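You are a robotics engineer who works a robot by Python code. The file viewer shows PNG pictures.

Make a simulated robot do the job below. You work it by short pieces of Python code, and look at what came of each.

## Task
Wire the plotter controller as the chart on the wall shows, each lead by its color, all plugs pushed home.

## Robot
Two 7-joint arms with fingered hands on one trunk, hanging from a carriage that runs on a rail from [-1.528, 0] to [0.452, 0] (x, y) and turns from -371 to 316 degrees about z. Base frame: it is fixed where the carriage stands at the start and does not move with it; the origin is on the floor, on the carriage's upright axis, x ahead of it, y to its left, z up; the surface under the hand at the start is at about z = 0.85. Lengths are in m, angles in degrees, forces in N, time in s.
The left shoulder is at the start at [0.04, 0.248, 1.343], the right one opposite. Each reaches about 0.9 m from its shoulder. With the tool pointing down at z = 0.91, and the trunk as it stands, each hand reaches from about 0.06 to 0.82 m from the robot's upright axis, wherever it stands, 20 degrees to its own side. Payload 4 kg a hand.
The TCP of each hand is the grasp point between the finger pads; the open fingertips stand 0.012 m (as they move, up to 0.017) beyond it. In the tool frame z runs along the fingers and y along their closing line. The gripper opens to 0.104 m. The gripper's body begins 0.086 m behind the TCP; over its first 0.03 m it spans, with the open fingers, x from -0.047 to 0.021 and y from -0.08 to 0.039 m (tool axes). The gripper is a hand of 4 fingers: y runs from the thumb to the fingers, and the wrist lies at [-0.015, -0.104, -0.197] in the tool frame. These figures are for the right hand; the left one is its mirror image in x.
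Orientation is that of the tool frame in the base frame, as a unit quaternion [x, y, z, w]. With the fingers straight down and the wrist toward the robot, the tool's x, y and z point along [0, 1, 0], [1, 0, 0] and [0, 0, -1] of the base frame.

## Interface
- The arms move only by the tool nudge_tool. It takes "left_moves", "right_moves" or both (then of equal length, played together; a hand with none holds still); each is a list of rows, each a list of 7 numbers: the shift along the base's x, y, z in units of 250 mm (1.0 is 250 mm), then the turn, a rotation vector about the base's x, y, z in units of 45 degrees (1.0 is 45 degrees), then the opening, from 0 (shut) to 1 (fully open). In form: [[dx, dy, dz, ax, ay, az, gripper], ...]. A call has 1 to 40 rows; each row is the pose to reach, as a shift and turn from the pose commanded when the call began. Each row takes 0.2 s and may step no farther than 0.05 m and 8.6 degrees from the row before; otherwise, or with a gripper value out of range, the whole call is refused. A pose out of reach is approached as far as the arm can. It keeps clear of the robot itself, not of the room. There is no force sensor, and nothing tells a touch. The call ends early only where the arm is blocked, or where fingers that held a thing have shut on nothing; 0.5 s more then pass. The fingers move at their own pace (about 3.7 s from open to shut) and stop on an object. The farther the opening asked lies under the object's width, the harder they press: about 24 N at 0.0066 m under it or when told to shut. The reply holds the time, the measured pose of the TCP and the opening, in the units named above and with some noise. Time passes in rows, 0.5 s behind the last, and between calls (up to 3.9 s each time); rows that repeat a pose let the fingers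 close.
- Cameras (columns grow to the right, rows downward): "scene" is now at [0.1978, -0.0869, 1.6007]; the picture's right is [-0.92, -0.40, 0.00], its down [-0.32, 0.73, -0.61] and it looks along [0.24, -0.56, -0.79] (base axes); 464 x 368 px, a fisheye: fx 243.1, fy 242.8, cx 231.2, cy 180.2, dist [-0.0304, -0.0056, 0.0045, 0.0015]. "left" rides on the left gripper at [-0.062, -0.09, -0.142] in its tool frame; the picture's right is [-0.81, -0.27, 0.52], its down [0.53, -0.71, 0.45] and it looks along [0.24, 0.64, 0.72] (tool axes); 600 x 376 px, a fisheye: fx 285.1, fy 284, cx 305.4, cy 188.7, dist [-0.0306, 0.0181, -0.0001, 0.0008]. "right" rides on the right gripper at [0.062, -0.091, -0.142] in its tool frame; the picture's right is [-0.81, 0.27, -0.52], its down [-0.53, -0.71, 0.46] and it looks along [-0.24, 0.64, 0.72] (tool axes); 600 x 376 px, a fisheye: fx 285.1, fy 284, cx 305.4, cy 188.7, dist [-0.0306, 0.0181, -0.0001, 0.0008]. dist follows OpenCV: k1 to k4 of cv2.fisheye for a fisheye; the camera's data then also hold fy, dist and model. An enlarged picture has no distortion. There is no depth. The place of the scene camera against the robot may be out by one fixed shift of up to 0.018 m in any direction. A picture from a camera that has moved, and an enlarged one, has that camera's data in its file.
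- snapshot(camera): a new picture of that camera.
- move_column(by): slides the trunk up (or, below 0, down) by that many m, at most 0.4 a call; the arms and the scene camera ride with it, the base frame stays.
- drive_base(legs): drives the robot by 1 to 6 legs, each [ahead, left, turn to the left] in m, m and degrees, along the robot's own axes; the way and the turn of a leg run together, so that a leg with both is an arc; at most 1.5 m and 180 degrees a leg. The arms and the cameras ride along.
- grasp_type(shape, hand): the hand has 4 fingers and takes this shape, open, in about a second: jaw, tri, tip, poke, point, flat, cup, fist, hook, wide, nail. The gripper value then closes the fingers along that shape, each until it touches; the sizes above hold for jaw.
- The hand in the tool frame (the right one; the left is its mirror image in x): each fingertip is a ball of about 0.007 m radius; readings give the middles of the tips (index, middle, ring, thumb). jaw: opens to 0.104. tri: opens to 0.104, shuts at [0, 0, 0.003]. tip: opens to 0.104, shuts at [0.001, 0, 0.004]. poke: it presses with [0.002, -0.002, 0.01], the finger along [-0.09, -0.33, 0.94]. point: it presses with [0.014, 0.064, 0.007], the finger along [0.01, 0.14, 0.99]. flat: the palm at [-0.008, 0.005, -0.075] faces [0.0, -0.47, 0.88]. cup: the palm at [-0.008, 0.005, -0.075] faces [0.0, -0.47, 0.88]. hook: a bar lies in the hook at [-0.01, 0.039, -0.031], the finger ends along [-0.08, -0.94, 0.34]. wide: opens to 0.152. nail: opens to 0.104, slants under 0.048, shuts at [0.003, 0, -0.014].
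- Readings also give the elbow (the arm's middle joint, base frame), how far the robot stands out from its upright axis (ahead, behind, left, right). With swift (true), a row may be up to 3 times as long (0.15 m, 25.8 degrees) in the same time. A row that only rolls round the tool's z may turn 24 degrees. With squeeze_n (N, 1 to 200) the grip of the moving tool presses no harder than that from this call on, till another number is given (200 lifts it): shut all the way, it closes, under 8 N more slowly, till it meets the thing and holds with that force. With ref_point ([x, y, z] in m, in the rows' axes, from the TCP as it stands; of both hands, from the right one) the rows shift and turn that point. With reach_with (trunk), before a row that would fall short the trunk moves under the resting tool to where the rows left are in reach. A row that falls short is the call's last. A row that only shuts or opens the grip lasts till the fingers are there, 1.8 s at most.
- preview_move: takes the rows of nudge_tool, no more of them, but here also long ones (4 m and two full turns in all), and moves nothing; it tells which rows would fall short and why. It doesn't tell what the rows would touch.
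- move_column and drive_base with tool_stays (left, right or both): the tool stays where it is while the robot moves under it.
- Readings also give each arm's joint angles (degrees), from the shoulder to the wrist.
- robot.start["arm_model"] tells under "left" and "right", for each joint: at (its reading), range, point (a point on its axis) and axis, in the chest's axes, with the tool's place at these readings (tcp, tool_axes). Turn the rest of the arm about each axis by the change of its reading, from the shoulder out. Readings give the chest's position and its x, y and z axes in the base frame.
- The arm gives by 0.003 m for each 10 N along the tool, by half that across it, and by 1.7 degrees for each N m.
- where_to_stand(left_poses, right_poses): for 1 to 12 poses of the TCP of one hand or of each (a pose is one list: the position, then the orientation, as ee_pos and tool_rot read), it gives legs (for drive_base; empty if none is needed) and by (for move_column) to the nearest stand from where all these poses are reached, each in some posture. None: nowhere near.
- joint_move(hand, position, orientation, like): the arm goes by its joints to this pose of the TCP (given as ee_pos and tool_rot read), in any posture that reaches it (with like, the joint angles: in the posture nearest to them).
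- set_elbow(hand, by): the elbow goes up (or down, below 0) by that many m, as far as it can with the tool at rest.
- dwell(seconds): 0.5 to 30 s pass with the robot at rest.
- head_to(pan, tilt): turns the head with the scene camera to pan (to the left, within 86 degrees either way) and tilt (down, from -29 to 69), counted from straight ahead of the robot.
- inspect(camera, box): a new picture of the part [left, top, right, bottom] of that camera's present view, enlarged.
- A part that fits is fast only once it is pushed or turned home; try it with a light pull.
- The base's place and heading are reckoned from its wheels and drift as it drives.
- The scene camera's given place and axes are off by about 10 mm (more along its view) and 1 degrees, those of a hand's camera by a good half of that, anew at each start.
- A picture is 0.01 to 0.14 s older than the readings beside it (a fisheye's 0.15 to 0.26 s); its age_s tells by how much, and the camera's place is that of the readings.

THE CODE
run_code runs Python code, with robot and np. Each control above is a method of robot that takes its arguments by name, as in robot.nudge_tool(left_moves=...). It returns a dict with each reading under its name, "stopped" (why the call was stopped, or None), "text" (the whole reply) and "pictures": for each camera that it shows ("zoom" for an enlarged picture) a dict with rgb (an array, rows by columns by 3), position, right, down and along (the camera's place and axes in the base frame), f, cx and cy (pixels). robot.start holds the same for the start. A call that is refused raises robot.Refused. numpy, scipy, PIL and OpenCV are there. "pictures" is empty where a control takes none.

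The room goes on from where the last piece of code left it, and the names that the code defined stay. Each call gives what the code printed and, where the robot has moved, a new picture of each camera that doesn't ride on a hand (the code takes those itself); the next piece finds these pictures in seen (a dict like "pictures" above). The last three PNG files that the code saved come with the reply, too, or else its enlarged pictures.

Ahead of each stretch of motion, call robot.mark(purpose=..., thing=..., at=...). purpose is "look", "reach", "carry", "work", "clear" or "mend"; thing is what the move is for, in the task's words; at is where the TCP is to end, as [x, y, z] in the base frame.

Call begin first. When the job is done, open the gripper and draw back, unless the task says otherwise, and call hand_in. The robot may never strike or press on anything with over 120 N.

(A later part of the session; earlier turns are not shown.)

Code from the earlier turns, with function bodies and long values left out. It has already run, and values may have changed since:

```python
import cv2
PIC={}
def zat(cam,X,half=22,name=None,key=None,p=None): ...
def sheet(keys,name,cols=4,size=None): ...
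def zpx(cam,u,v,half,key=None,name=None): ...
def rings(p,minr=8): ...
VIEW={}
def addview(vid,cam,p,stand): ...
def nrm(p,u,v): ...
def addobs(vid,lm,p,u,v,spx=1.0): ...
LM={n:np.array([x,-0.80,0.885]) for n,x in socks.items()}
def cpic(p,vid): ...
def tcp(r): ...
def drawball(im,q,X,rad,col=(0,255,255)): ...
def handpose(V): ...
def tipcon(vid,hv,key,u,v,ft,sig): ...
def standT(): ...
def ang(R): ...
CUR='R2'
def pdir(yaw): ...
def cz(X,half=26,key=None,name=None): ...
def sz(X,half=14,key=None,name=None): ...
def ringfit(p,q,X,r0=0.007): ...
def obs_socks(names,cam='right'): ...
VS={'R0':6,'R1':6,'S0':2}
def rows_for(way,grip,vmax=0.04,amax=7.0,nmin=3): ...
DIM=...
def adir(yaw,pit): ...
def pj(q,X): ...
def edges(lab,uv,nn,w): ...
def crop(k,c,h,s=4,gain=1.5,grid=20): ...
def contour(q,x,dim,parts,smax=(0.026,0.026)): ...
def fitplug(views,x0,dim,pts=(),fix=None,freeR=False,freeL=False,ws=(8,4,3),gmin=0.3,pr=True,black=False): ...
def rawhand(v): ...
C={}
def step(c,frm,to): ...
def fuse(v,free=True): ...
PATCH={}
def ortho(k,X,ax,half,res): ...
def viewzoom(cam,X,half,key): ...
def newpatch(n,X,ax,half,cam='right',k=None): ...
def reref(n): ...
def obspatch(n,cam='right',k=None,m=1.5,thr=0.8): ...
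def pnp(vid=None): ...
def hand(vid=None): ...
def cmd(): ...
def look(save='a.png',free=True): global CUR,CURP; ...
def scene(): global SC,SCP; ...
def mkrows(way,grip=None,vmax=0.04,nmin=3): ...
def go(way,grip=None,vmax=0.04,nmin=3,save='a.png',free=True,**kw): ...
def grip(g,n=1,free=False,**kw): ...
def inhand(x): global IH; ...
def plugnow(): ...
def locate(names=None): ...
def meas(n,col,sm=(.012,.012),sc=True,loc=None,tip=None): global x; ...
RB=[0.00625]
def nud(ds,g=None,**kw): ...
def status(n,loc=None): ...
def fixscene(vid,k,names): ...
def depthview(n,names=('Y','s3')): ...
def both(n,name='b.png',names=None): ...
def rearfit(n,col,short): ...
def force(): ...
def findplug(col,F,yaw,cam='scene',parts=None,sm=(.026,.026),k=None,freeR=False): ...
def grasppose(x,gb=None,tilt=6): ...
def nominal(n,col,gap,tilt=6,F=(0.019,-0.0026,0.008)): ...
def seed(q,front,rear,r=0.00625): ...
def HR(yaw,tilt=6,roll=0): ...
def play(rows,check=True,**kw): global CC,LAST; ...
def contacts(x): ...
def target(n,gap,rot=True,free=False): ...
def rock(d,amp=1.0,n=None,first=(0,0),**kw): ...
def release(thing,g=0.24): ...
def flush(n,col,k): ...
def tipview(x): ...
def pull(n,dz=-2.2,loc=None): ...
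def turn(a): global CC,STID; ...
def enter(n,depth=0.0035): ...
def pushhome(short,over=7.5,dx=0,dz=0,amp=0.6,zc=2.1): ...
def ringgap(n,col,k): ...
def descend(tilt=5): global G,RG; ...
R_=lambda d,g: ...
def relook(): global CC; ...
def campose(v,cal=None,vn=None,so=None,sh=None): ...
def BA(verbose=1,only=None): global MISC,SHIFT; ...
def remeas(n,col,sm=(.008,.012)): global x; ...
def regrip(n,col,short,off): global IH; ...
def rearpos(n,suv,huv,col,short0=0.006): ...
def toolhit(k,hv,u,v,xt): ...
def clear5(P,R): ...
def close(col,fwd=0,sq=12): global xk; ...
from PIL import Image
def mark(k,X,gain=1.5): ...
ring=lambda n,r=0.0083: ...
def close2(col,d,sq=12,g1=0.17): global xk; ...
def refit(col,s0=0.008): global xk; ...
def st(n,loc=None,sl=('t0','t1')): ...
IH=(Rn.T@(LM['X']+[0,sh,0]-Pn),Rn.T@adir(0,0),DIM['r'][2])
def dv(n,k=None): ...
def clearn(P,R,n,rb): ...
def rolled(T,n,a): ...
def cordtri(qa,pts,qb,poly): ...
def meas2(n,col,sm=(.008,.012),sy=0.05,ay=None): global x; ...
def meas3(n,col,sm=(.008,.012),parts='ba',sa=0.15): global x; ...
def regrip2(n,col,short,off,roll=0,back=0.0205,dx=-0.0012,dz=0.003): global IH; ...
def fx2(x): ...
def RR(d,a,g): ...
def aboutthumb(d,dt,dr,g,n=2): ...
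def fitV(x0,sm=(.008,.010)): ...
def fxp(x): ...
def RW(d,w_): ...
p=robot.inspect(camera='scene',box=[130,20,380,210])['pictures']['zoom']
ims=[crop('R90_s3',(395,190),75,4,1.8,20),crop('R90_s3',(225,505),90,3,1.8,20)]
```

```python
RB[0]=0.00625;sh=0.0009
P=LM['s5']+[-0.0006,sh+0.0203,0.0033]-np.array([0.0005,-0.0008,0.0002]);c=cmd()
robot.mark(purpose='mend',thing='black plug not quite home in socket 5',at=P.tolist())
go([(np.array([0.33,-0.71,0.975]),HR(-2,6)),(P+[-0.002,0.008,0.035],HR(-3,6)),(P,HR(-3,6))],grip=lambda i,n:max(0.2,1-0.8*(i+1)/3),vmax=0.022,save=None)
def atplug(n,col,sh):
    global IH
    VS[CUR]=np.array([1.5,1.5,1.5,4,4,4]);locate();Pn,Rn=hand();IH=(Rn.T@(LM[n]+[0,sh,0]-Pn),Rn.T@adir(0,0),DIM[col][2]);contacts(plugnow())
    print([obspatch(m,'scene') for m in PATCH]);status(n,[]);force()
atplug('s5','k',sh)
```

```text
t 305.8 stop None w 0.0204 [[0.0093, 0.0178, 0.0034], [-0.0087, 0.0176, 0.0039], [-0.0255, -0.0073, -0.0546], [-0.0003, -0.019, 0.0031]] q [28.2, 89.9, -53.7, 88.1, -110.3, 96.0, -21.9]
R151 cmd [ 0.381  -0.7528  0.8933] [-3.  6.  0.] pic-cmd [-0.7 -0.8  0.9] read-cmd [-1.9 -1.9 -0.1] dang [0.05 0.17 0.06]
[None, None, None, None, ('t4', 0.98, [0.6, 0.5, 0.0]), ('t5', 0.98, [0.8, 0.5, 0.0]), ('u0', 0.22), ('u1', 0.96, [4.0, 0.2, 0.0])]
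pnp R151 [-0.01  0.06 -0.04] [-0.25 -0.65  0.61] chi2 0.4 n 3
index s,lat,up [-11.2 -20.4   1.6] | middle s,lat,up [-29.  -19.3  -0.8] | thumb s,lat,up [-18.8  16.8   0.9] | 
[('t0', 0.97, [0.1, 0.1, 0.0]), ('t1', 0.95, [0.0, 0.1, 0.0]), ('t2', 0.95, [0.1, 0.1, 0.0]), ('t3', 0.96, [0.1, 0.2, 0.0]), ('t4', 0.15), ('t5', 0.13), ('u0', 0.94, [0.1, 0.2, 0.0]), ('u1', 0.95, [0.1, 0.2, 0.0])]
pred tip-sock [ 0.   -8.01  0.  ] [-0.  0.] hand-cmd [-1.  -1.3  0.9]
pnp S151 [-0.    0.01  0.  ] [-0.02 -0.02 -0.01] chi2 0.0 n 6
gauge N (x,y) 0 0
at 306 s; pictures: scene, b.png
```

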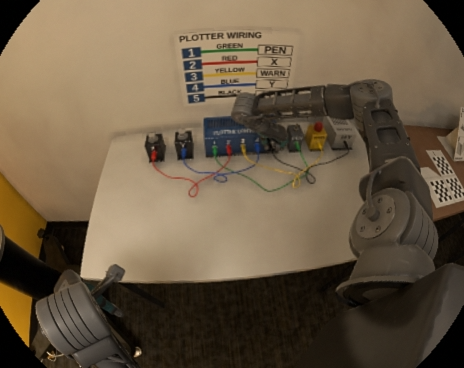

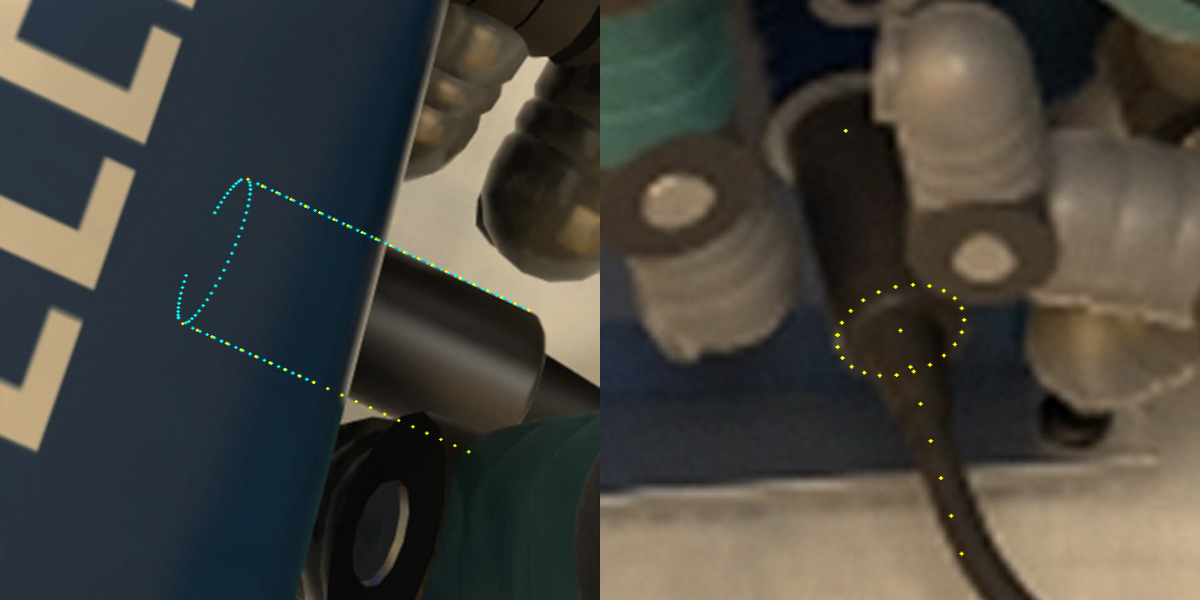

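```python
imA=dv('s5');Q,_=standT()
robot.mark(purpose='work',thing='push black plug fully home in socket 5',at=(cmd()[0]+[0.001,-0.003,0]).tolist())
play([R_((1.1,0.7,-0.4),0.2),R_((1.1,0.7,-0.4),0.0)],False,squeeze_n=200)
rock((0.2,-9.0,2.8),amp=0.5,n=6,squeeze_n=200);SL=('t0','t1','t2','u1');st('s5',None,SL);sheet([imA,dv('s5')],'c.png',2)
```

```text
t 307.5 stop None w 0.0058 [[0.01, 0.0101, 0.0039], [-0.0122, 0.0091, 0.002], [-0.0243, -0.0074, -0.0624], [-0.0002, -0.0114, 0.0033]] q [28.2, 89.8, -53.6, 88.3, -110.3, 96.0, -21.7]
t 309.3 stop None w 0.0056 [[0.0083, 0.0103, 0.0041], [-0.013, 0.01, 0.0034], [-0.0257, -0.0051, -0.0652], [-0.0014, -0.0102, 0.0018]] q [28.7, 88.8, -53.1, 86.5, -110.7, 97.2, -23.1]
R152 cmd [ 0.3823 -0.7611  0.8957] [-3.  6.  0.] pic-cmd [-1.7  6.  -0.5] read-cmd [-1.5  6.  -0.5] dang [-0.2  -0.48  0.34]
[None, None, None, None, ('t4', 0.98, [-1.3, 0.8, 0.0]), ('t5', 0.98, [-1.6, 0.9, 0.0]), ('u0', 0.15), ('u1', 0.98, [-4.8, 0.9, 0.0])]
pnp R152 [-0.01  0.    0.01] [ 0.85 -0.63 -1.12] chi2 0.6 n 3
[('t0', 0.97, [-0.0, 0.2, 0.0]), ('t1', 0.95, [-0.1, 0.1, 0.0]), ('t2', 0.96, [-0.0, 0.2, 0.0]), ('u1', 0.97, [0.0, 0.3, 0.0])]
pred tip-sock [ 1.43 -9.65 -0.38] [-0.2  -0.57] hand-cmd [-0.8  5.3 -1.6]
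pnp S152 [-0.01  0.    0.01] [-0.   -0.02 -0.  ] chi2 0.0 n 4
gauge N (x,y) -3 26
at 309 s; pictures: scene, b.png, c.png
```

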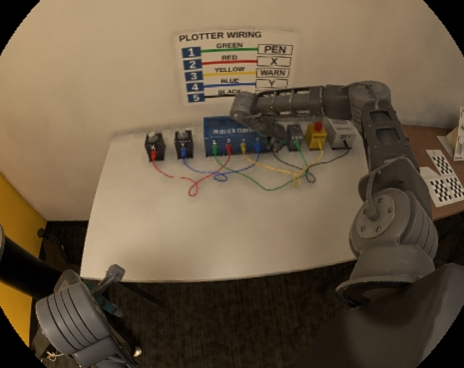

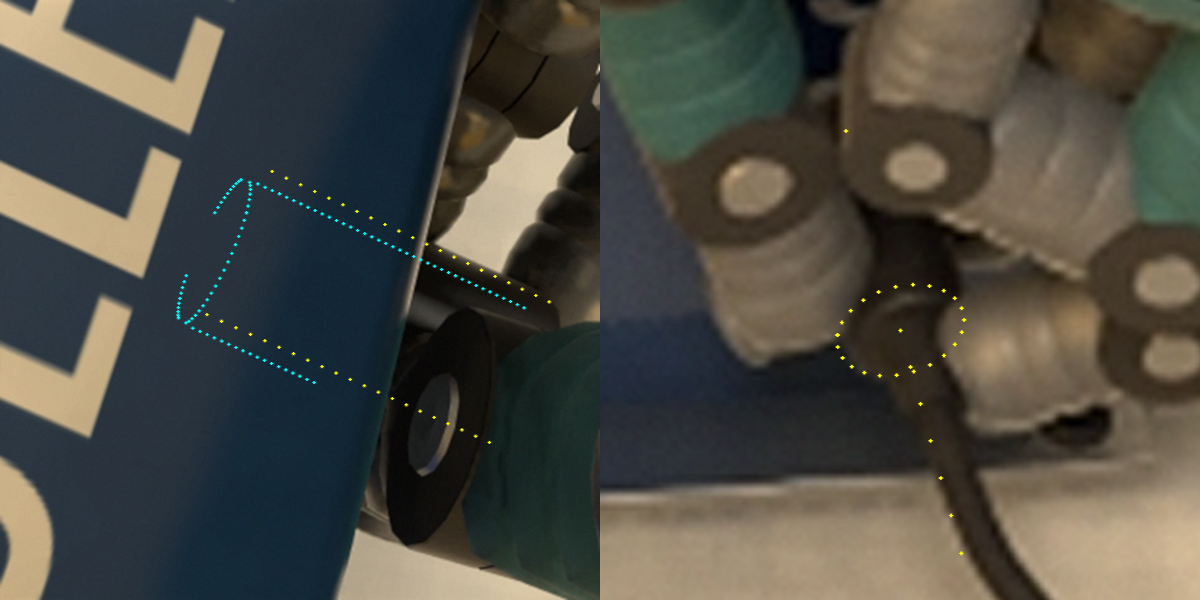

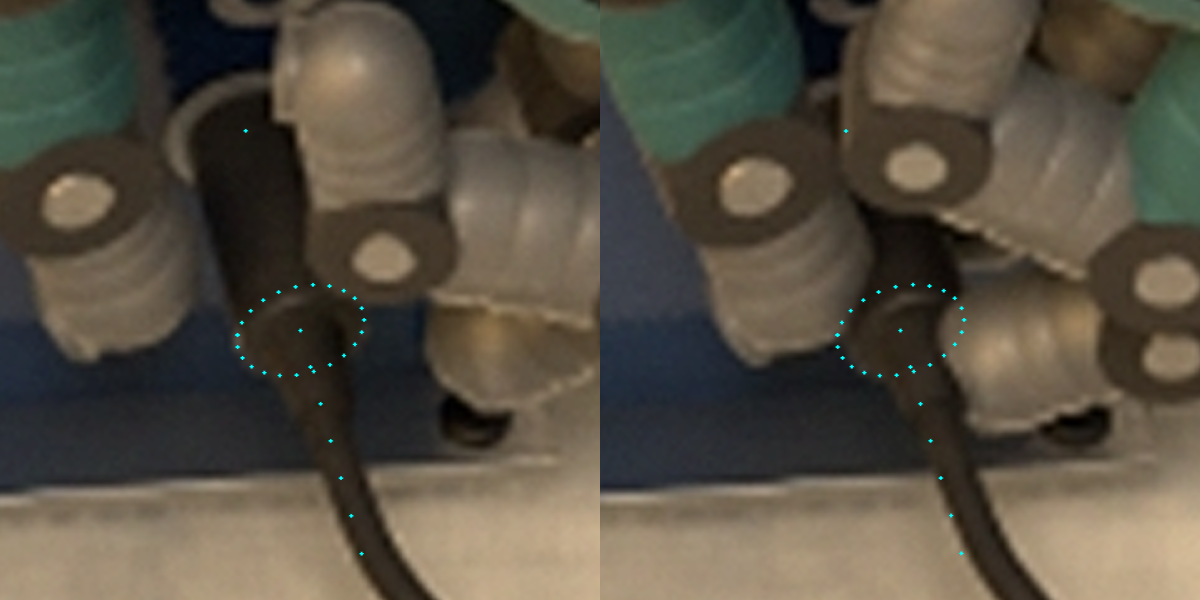

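```python
imB=dv('s5');rock((0.3,-2.8,0.7),amp=0.6,n=4,first=(0.4,0.3));st('s5',None,SL);sheet([imA,imB,dv('s5')],'c.png',3)
```

```text
t 310.3 stop None w 0.0057 [[0.0083, 0.0103, 0.0041], [-0.013, 0.01, 0.0034], [-0.0257, -0.0051, -0.0652], [-0.0034, -0.0096, 0.003]] q [28.8, 88.6, -52.9, 86.1, -110.8, 97.5, -23.3]
R153 cmd [ 0.383  -0.7639  0.8967] [-3.  6.  0.] pic-cmd [-0.2  7.7 -1.6] read-cmd [-2.1  8.3 -1.3] dang [-0.24 -0.54  0.38]
[None, None, None, None, ('t4', 0.97, [-0.1, 0.7, 0.0]), ('t5', 0.97, [-0.5, 0.7, 0.0]), ('u0', 0.15), ('u1', 0.43)]
pnp R153 [-0.01 -0.02  0.01] [-0.51 -0.39 -1.32] chi2 0.6 n 2
[('t0', 0.97, [0.0, 0.4, 0.0]), ('t1', 0.96, [-0.0, 0.4, 0.0]), ('t2', 0.96, [0.0, 0.4, 0.0]), ('u1', 0.96, [0.2, 0.5, 0.0])]
pred tip-sock [  1.25 -10.24  -0.64] [-0.24 -0.64] hand-cmd [-1.6  7.5 -2.8]
pnp S153 [-0.02  0.    0.01] [-0.   -0.02  0.01] chi2 0.1 n 4
gauge N (x,y) -3 37
at 310 s; pictures: scene, b.png, c.png
```

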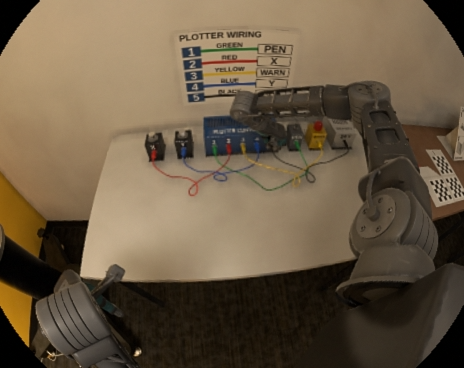

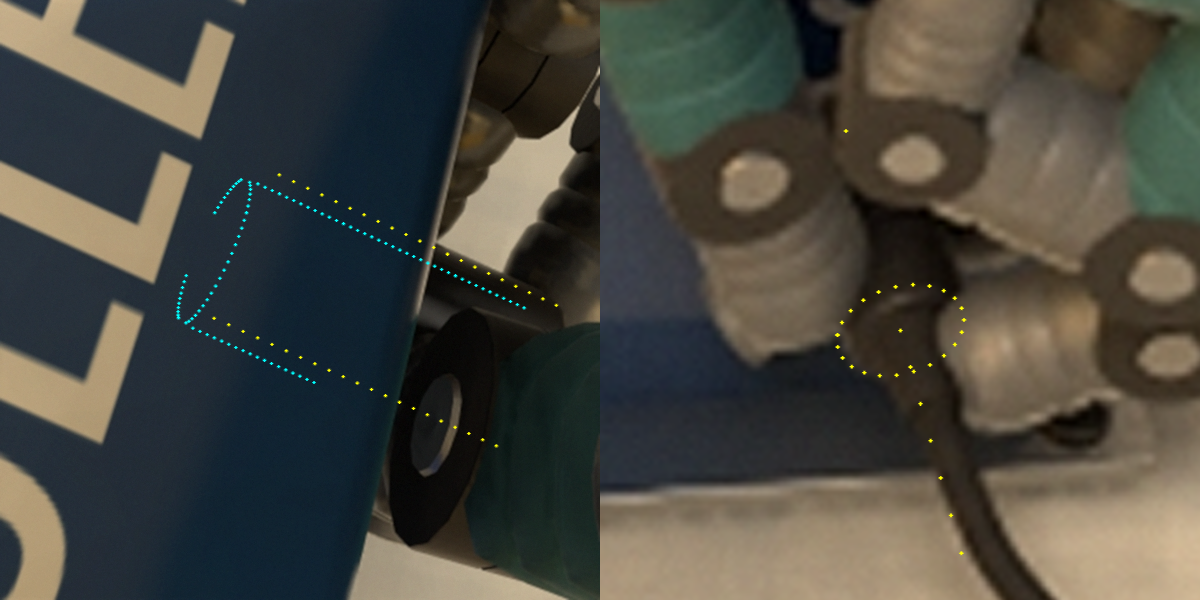

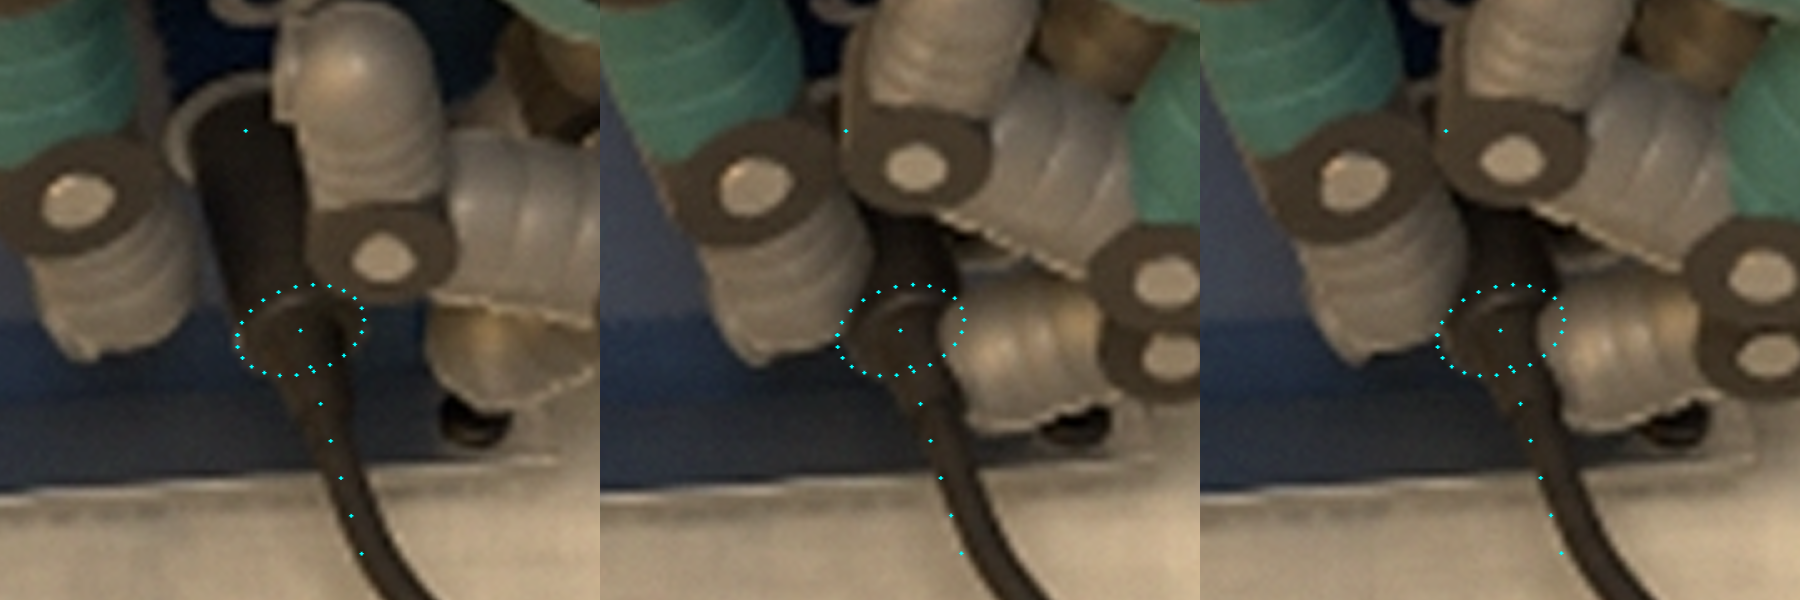

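```python
robot.mark(purpose='work',thing='light pull on black plug in socket 5',at=(cmd()[0]+[-0.0005,0.011,-0.0035]).tolist())
nud([(-0.2,4.5,-1.5),(-0.4,8.6,-2.9),(-0.5,11.2,-3.6)]);force()
c=cmd();robot.mark(purpose='clear',thing='black plug in socket 5',at=(c[0]+[0,0.006,0.026]).tolist());grip(0.2)
st('s5',None,SL);sheet([imA,dv('s5')],'c.png',2)
```

```text
t 311.3 stop None w 0.0055 [[0.0083, 0.0103, 0.0041], [-0.0119, 0.009, 0.0026], [-0.0257, -0.0051, -0.0652], [-0.0008, -0.0103, 0.0019]] q [28.2, 89.4, -53.4, 87.9, -110.6, 96.5, -21.5]
R154 cmd [ 0.3825 -0.7527  0.8931] [-3.  6.  0.] pic-cmd [-0.5 -1.5  1.4] read-cmd [-1.8 -2.3 -0.3] dang [-0.25  0.31  0.18]
gauge N (x,y) 2 -5
t 312.5 stop None w 0.0218 [[0.0087, 0.0176, 0.0038], [-0.0081, 0.017, 0.0044], [-0.0256, -0.0073, -0.0563], [0.0006, -0.0188, 0.004]] q [28.1, 89.3, -53.4, 87.9, -110.5, 96.5, -21.5]
R155 cmd [ 0.3825 -0.7527  0.8931] [-3.  6.  0.] pic-cmd [-1.5 -1.3  0.5] read-cmd [-0.9 -0.5 -0.4] dang [-0.27  0.25  0.29]
[None, None, None, None, ('t4', 0.97, [-0.4, -0.2, 0.0]), ('t5', 0.98, [-0.6, -0.2, 0.0]), ('u0', 0.09), ('u1', 0.96, [-2.6, -0.5, 0.0])]
pnp R155 [ 0.   -0.05 -0.04] [ 0.2   0.21 -0.31] chi2 0.2 n 3
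[('t0', 0.97, [-0.1, 0.1, 0.0]), ('t1', 0.95, [-0.1, 0.1, 0.0]), ('t2', 0.95, [-0.1, 0.0, 0.0]), ('u1', 0.95, [-0.1, 0.1, 0.0])]
pred tip-sock [ 1.48 -7.29 -1.35] [-0.32  0.14] hand-cmd [-0.9 -0.6 -0.3]
pnp S155 [-0.   -0.    0.01] [-0.   -0.01 -0.01] chi2 0.0 n 4
gauge N (x,y) 0 0
at 313 s; pictures: scene, b.png, c.png
```

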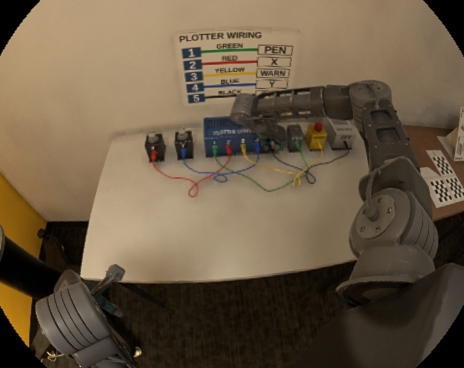

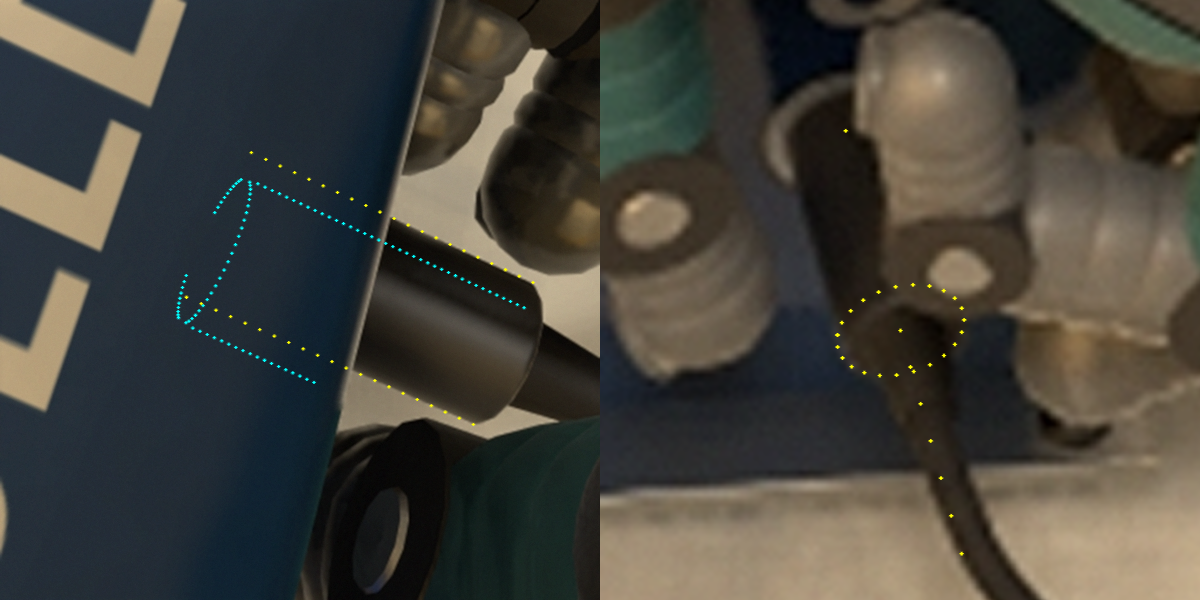

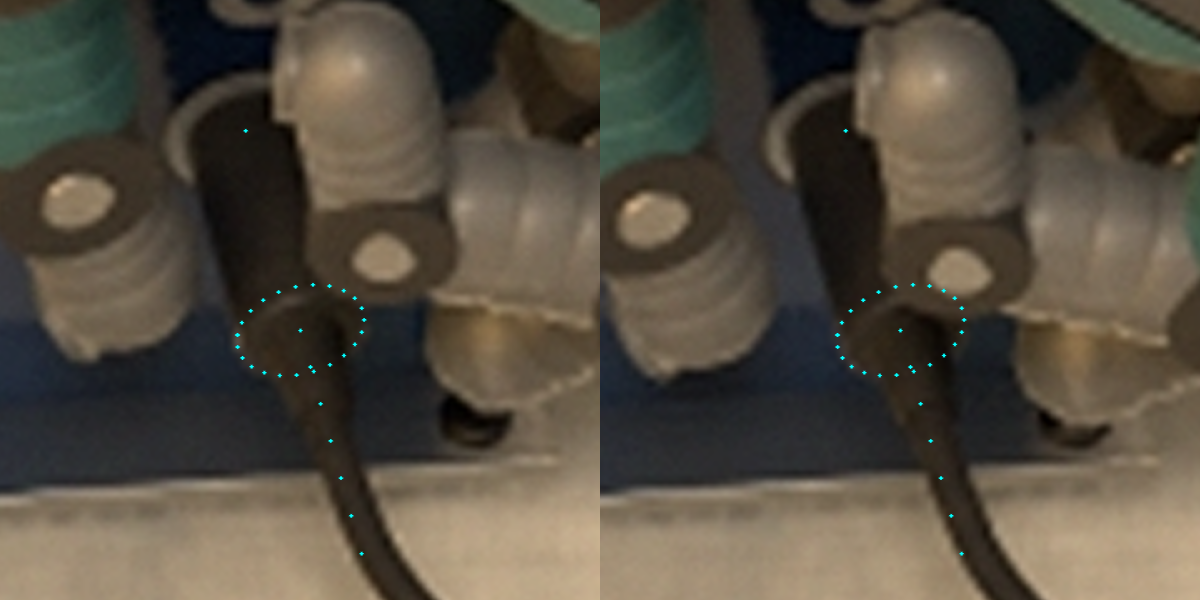

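```python
import inspect as _i
print(cmd()); print(hand())
print({k:np.round(v,4) for k,v in LM.items()})
```

```text
(array([ 0.3825, -0.7527,  0.8931]), array([[-0.052 , -0.9986, -0.0055],
       [-0.9932,  0.0523, -0.1044],
       [ 0.1045,  0.    , -0.9945]]))
(array([ 0.3817, -0.7534,  0.8928]), array([[-0.0575, -0.9983, -0.0104],
       [-0.9924,  0.0583, -0.1083],
       [ 0.1087,  0.0041, -0.9941]]))
{'s1': array([ 0.5825, -0.7754,  0.8902]), 's2': array([ 0.5324, -0.7752,  0.8901]), 's3': array([ 0.4822, -0.7751,  0.8902]), 's4': array([ 0.4322, -0.775 ,  0.8902]), 's5': array([ 0.3821, -0.7748,  0.8902]), 'X': array([ 0.8029, -0.776 ,  0.8901]), 'Y': array([ 0.6926, -0.7757,  0.8902]), 'PEN': array([ 0.2821, -0.7745,  0.8902]), 'WARN': array([ 0.1919, -0.7743,  0.8902]), 'V': array([ 0.0718, -0.7739,  0.8902]), 'g1t': array([ 0.6987, -0.6448,  0.8564]), 'g2t': array([ 0.6225, -0.669 ,  0.8564]), 'k1t': array([ 0.5092, -0.7044,  0.8564]), 'y1t': array([ 0.8577, -0.6568,  0.8564]), 'y2t': array([ 0.795 , -0.6071,  0.8563]), 't0': array([ 0.5767, -0.799 ,  0.9355]), 't1': array([ 0.5423, -0.799 ,  0.9355]), 't2': array([ 0.503 , -0.799 ,  0.9355]), 't3': array([ 0.4636, -0.7991,  0.9355]), 't4': array([ 0.4242, -0.7991,  0.9355]), 't5': array([ 0.3947, -0.7991,  0.9355]), 'v0': array([ 0.59  , -0.826 ,  0.9335]), 'v1': array([ 0.375 , -0.826 ,  0.9335]), 'u0': array([ 0.0937, -0.8023,  0.9284]), 'u1': array([ 0.054 , -0.8024,  0.9284])}
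at 313 s; pictures: none, as the robot has not moved
```

```python
ks=[sz(LM[n]+[0,0.01,0],12,'H'+n) for n in ('s3','s4','s5')]
sheet([PIC[k]['rgb'] for k in ks],'b.png',3)
look('a.png',False)
```

```text
R156 cmd [ 0.3825 -0.7527  0.8931] [-3.  6.  0.] pic-cmd [-1.5 -1.3  0.5] read-cmd [-0.9 -0.5 -0.4] dang [-0.27  0.25  0.29]
at 313 s; pictures: b.png, a.png
```

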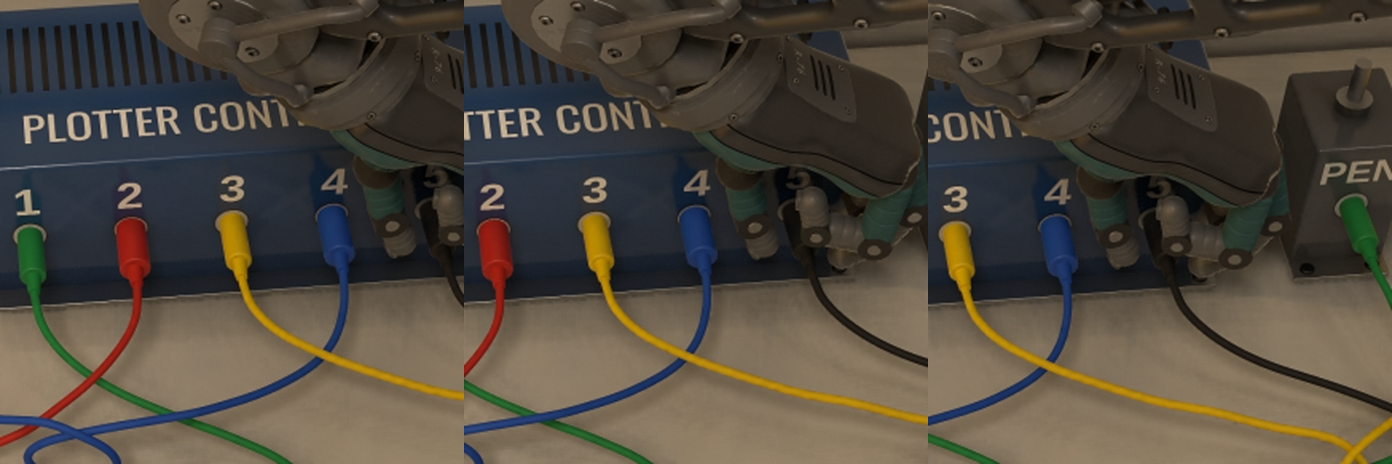

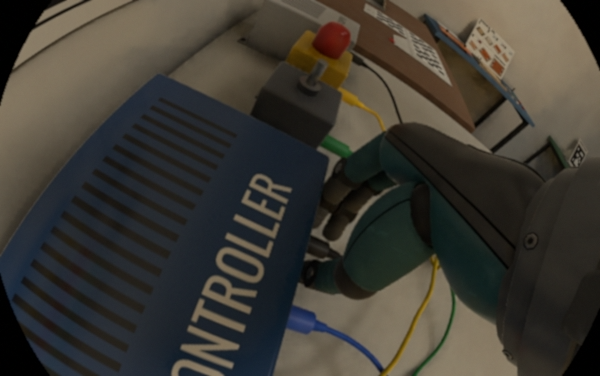

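```python
ks=[k for k in PIC if '_G' in k]
print(ks)
for k in ks:
    if k.endswith(('s4','s5','s3')):
        v=k.split('_')[0]; print(k,VIEW[v]['pos'].round(4),C[v][0].round(4),ang(C[v][1]),PIC[k]['rgb'].shape)
sel=[k for k in ks if k.endswith(('s3','s4','s5'))][-8:]
sheet(sel,'b.png',4,440)
```

```text
['R98_GX', 'R98_GY', 'R98_Gs1', 'S98_GX', 'R103_GX', 'R103_GY', 'R118_Gs3', 'R121_Gs3', 'R121_Gs2', 'R121_Gs4', 'R121_Gs5', 'R122_GPEN', 'S131_GW', 'R150_GV', 'R150_GWARN', 'R150_GPEN']
R118_Gs3 [ 0.8742 -0.5232  1.0283] [ 0.7926 -0.5857  0.8814] [66.33  5.   -0.  ] (600, 600, 3)
R121_Gs3 [ 0.5284 -0.6203  1.2033] [ 0.4407 -0.5853  1.05  ] [10.07  5.   -4.  ] (600, 600, 3)
R121_Gs4 [ 0.5284 -0.6203  1.2033] [ 0.4407 -0.5853  1.05  ] [10.07  5.   -4.  ] (600, 600, 3)
R121_Gs5 [ 0.5284 -0.6203  1.2033] [ 0.4407 -0.5853  1.05  ] [10.07  5.   -4.  ] (600, 600, 3)
at 313 s; pictures: b.png
```

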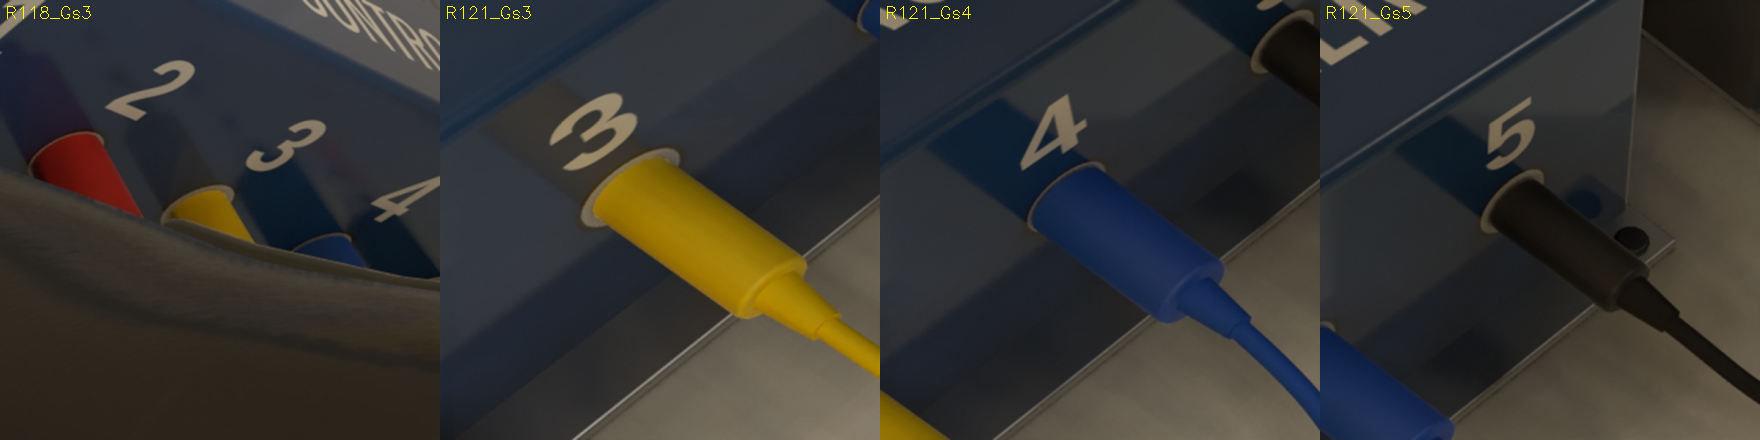

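```python
ks=[k for k in PIC if k.split('_')[0] in ['R%d'%i for i in range(149,157)]]
print(ks)
for i in range(149,157):
    v='R%d'%i; print(v,VIEW[v]['pos'].round(4),C[v][0].round(4),ang(C[v][1]))
sel=[k for k in ks if '_' in k and ('s4' in k or 's5' in k or 's3' in k)][-8:]
print(sel)
if sel: sheet(sel,'b.png',3,600)
```

```text
['R149', 'R149_u0', 'R149_u1', 'R149_p', 'R150', 'R150_u0', 'R150_u1', 'R150_GV', 'R150_GWARN', 'R150_GPEN', 'R151', 'R151_t4', 'R151_t5', 'R151_u0', 'R151_u1', 'R151_p', 'R152', 'R152_t4', 'R152_t5', 'R152_u0', 'R152_u1', 'R152_p', 'R153', 'R153_t4', 'R153_t5', 'R153_u0', 'R153_u1', 'R153_p', 'R154', 'R155', 'R155_t4', 'R155_t5', 'R155_u0', 'R155_u1', 'R155_p', 'R156']
R149 [ 0.1747 -0.8001  1.0349] [ 0.0715 -0.7535  0.8935] [-0.64  6.79  4.88]
R150 [ 0.2619 -0.7058  1.1476] [ 0.1709 -0.6556  1.    ] [ 0.  5. -0.]
R151 [ 0.4695 -0.8056  1.0416] [ 0.3819 -0.7534  0.8933] [-3.  6.  0.]
R152 [ 0.4703 -0.8091  1.0424] [ 0.3832 -0.7617  0.8957] [-3.  6.  0.]
R153 [ 0.4715 -0.8101  1.0423] [ 0.3839 -0.7645  0.8967] [-3.  6.  0.]
R154 [ 0.4706 -0.8066  1.0417] [ 0.3834 -0.7533  0.8931] [-3.  6.  0.]
R155 [ 0.4708 -0.8058  1.041 ] [ 0.3834 -0.7533  0.8931] [-3.  6.  0.]
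R156 [ 0.4708 -0.8058  1.041 ] [ 0.3834 -0.7533  0.8931] [-3.  6.  0.]
[]
at 313 s; pictures: none, as the robot has not moved
```

```python
print([k for k in PIC if ('s4' in k or 's5' in k) and int(''.join(c for c in k.split('_')[0] if c.isdigit()) or 0)>95])
sheet(['S150_Es3','S150_Es4','S150_Es5','R150_GPEN','R122_GPEN','R155_p'],'b.png',3,560)
```

```text
['R121_Gs4', 'R121_Gs5', 'S150_Es4', 'S150_Es5', 'S155_Hs4', 'S155_Hs5']
at 313 s; pictures: b.png
```

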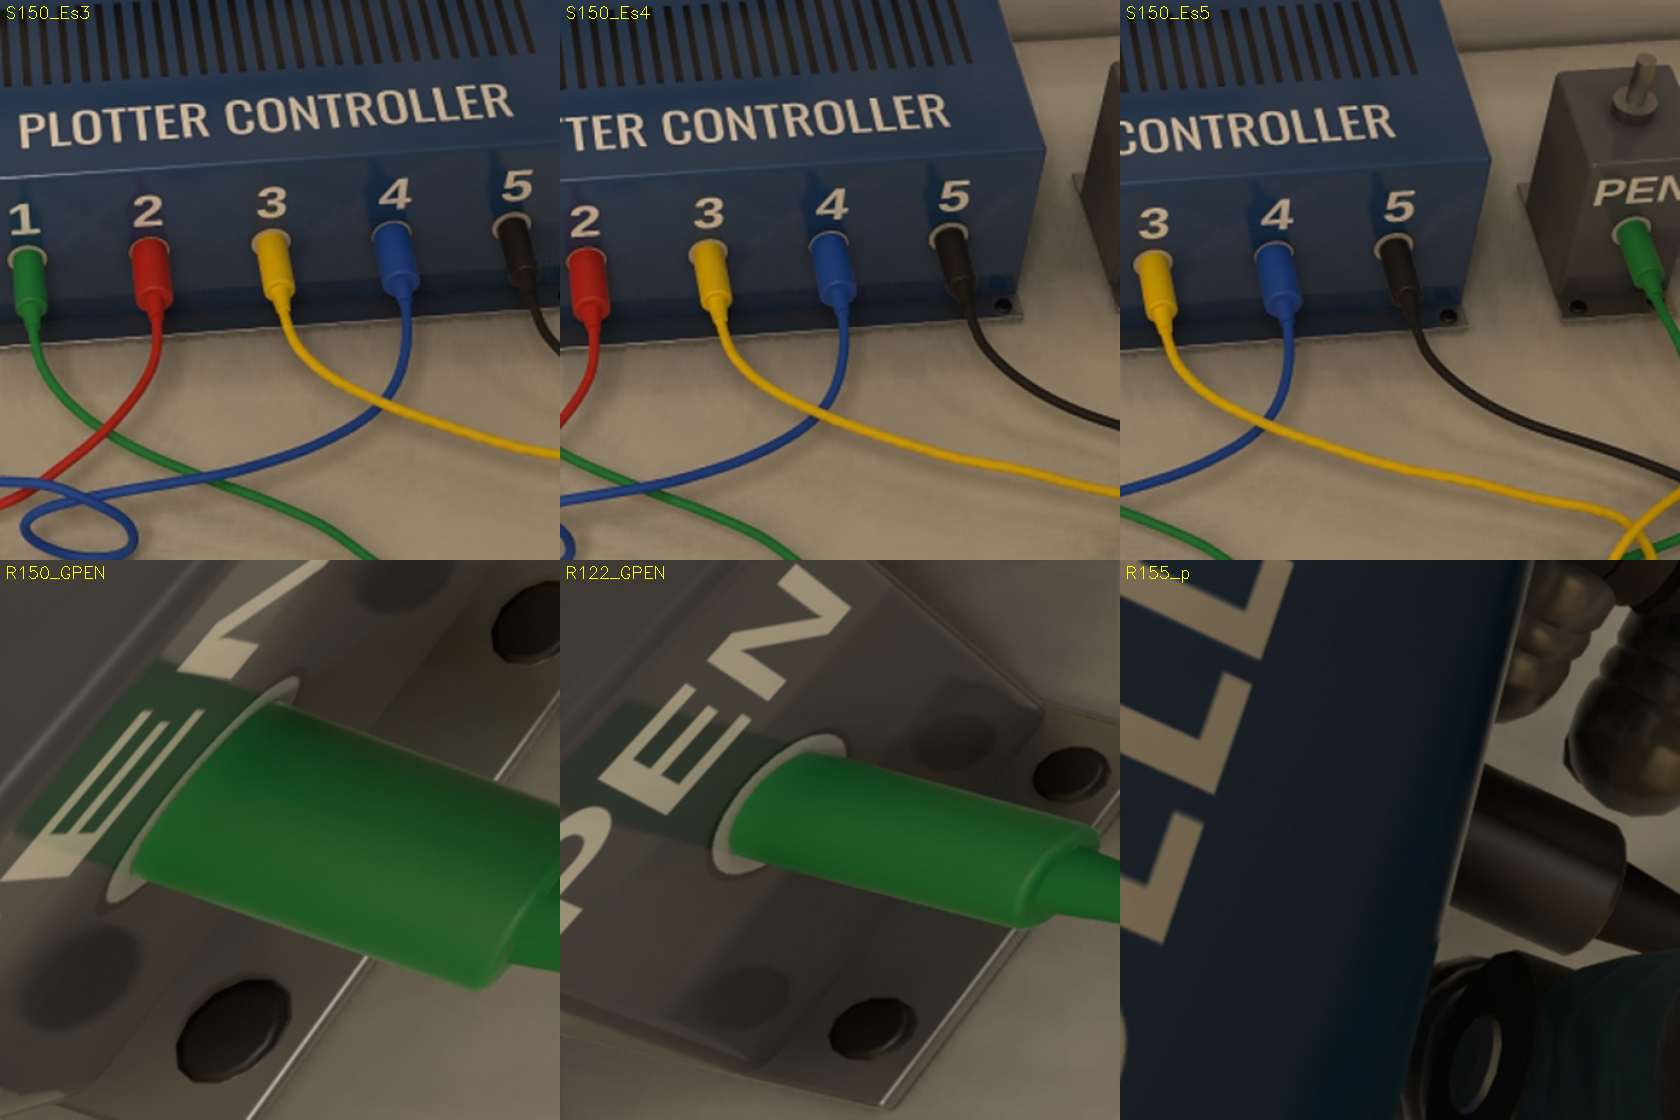

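```python
c=cmd()
T=(np.array([0.37,-0.675,0.98]),HR(0,5))
robot.mark(purpose='clear',thing='black plug in socket 5',at=T[0].tolist())
r=go([(c[0]+[0,0.006,0.028],c[1]),T],grip=0.22)
print(r['stopped'])
ks=[cz(LM[n]+[0,0.008,0],15,'G'+n) for n in ('s3','s4','s5')]
sheet(ks,'b.png',3)
```

```text
t 314.2 stop None w 0.0232 [[0.0087, 0.0176, 0.0038], [-0.0079, 0.0176, 0.0037], [-0.0256, -0.0073, -0.0563], [0.0006, -0.0197, 0.0031]] q [32.9, 107.4, -56.1, 112.1, -100.2, 98.2, -15.9]
R157 cmd [ 0.37  -0.675  0.98 ] [ 0.  5. -0.] pic-cmd [ 0.9 -0.4  0.8] read-cmd [-0.6 -0.6 -0.7] dang [-0.22  0.33 -0.12]
None
at 314 s; pictures: scene, a.png, b.png
```

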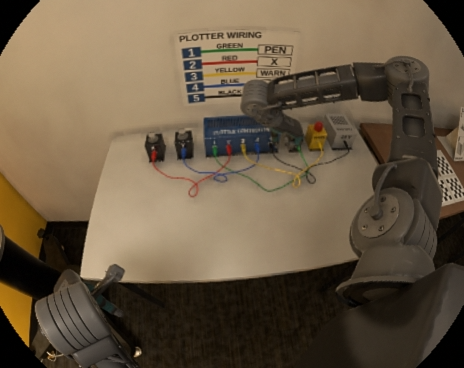

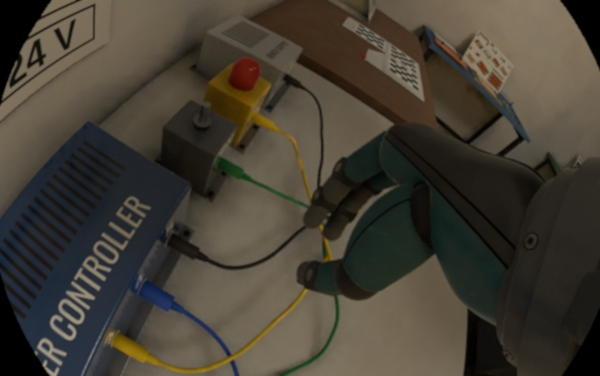

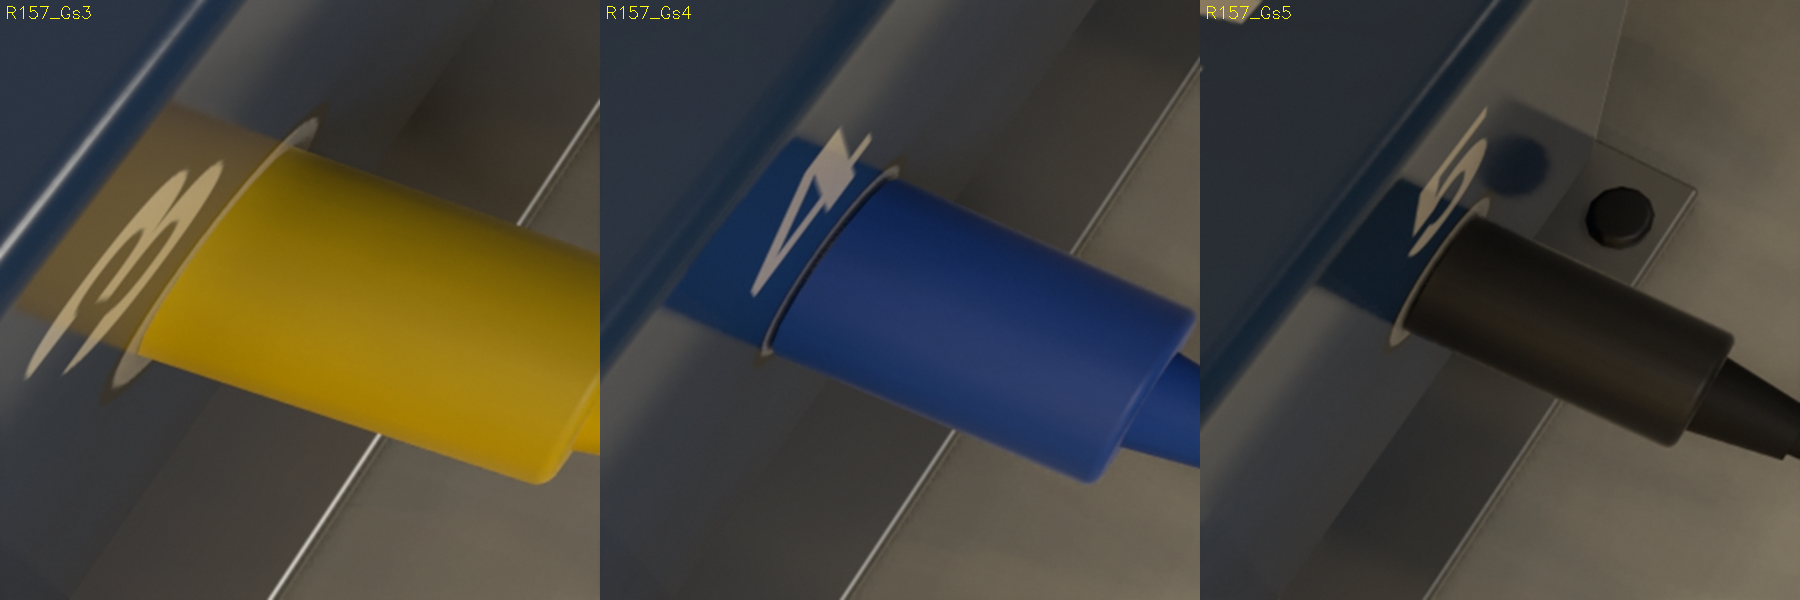

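```python
ims=[]
for n in ('s3','s4','s5'):
    k='R157_G'+n;q=cpic(PIC[k],'R157')
    c0={'s3':(215,250),'s4':(230,262),'s5':(240,272)}[n]
    M=np.array([[3,0,300-3*c0[0]],[0,3,300-3*c0[1]]],float)
    ims.append(cv2.warpAffine(np.clip(PIC[k]['rgb']*2.2,0,255).astype(np.uint8),M,(600,600),flags=cv2.INTER_CUBIC))
    print(n,'px per mm along y (x3):',3*np.linalg.norm(pj(q,LM[n]+[0,0.001,0.007])-pj(q,LM[n]+[0,0,0.007])))
sheet(ims,'b.png',3)
print(DIM)
```

```text
s3 px per mm along y (x3): 47.14518570805154
s4 px per mm along y (x3): 38.30786049593718
s5 px per mm along y (x3): 32.3256514863695
{'g': [0.00625, 0.00175, 0.01365], 'k': [0.00625, 0.00275, 0.008906668919074196], 'y': [0.00625, 0.00175, 0.01365], 'r': [0.00752, 0.00318, 0.0298], 'b': [0.00752, 0.00318, 0.0298]}
at 314 s; pictures: b.png
```

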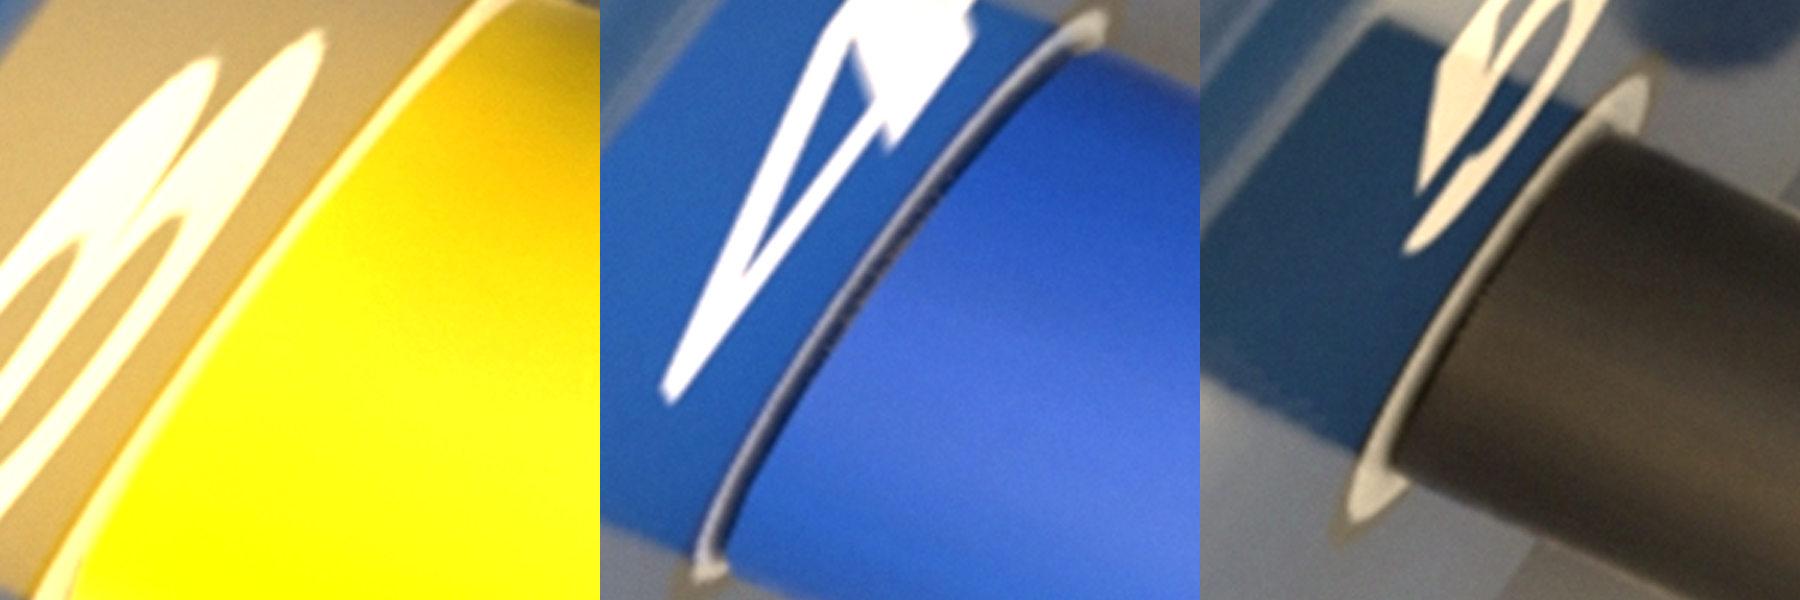

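```python
ims=[]
for k,n in (('R150_GV','V'),('R103_GY','Y'),('R103_GX','X'),('R157_Gs5','s5'),('R157_Gs4','s4'),('R98_GX','X')):
    v=k.split('_')[0];q=cpic(PIC[k],v);c0=pj(q,LM[n]+[0,0,0.003])
    s=np.linalg.norm(pj(q,LM[n]+[0,0.001,0.007])-pj(q,LM[n]+[0,0,0.007]));z=min(4,22/s)
    M=np.array([[z,0,280-z*c0[0]],[0,z,280-z*c0[1]]],float)
    im=cv2.warpAffine(np.clip(PIC[k]['rgb']*1.8,0,255).astype(np.uint8),M,(560,560),flags=cv2.INTER_CUBIC);cv2.putText(im,k+' %.0f px/mm'%(s*z),(5,18),0,0.55,(255,255,0),1);ims.append(im)
    d=q['position']-LM[n] if 'position' in q else VIEW[v]['pos']-LM[n];print(k,d.round(3))
sheet(ims,'b.png',3)
```

```text
R150_GV [0.192 0.061 0.261]
R103_GY [0.217 0.038 0.141]
R103_GX [0.107 0.038 0.141]
R157_Gs5 [0.081 0.042 0.24 ]
R157_Gs4 [0.031 0.042 0.24 ]
R98_GX [0.108 0.036 0.141]
at 314 s; pictures: b.png
```

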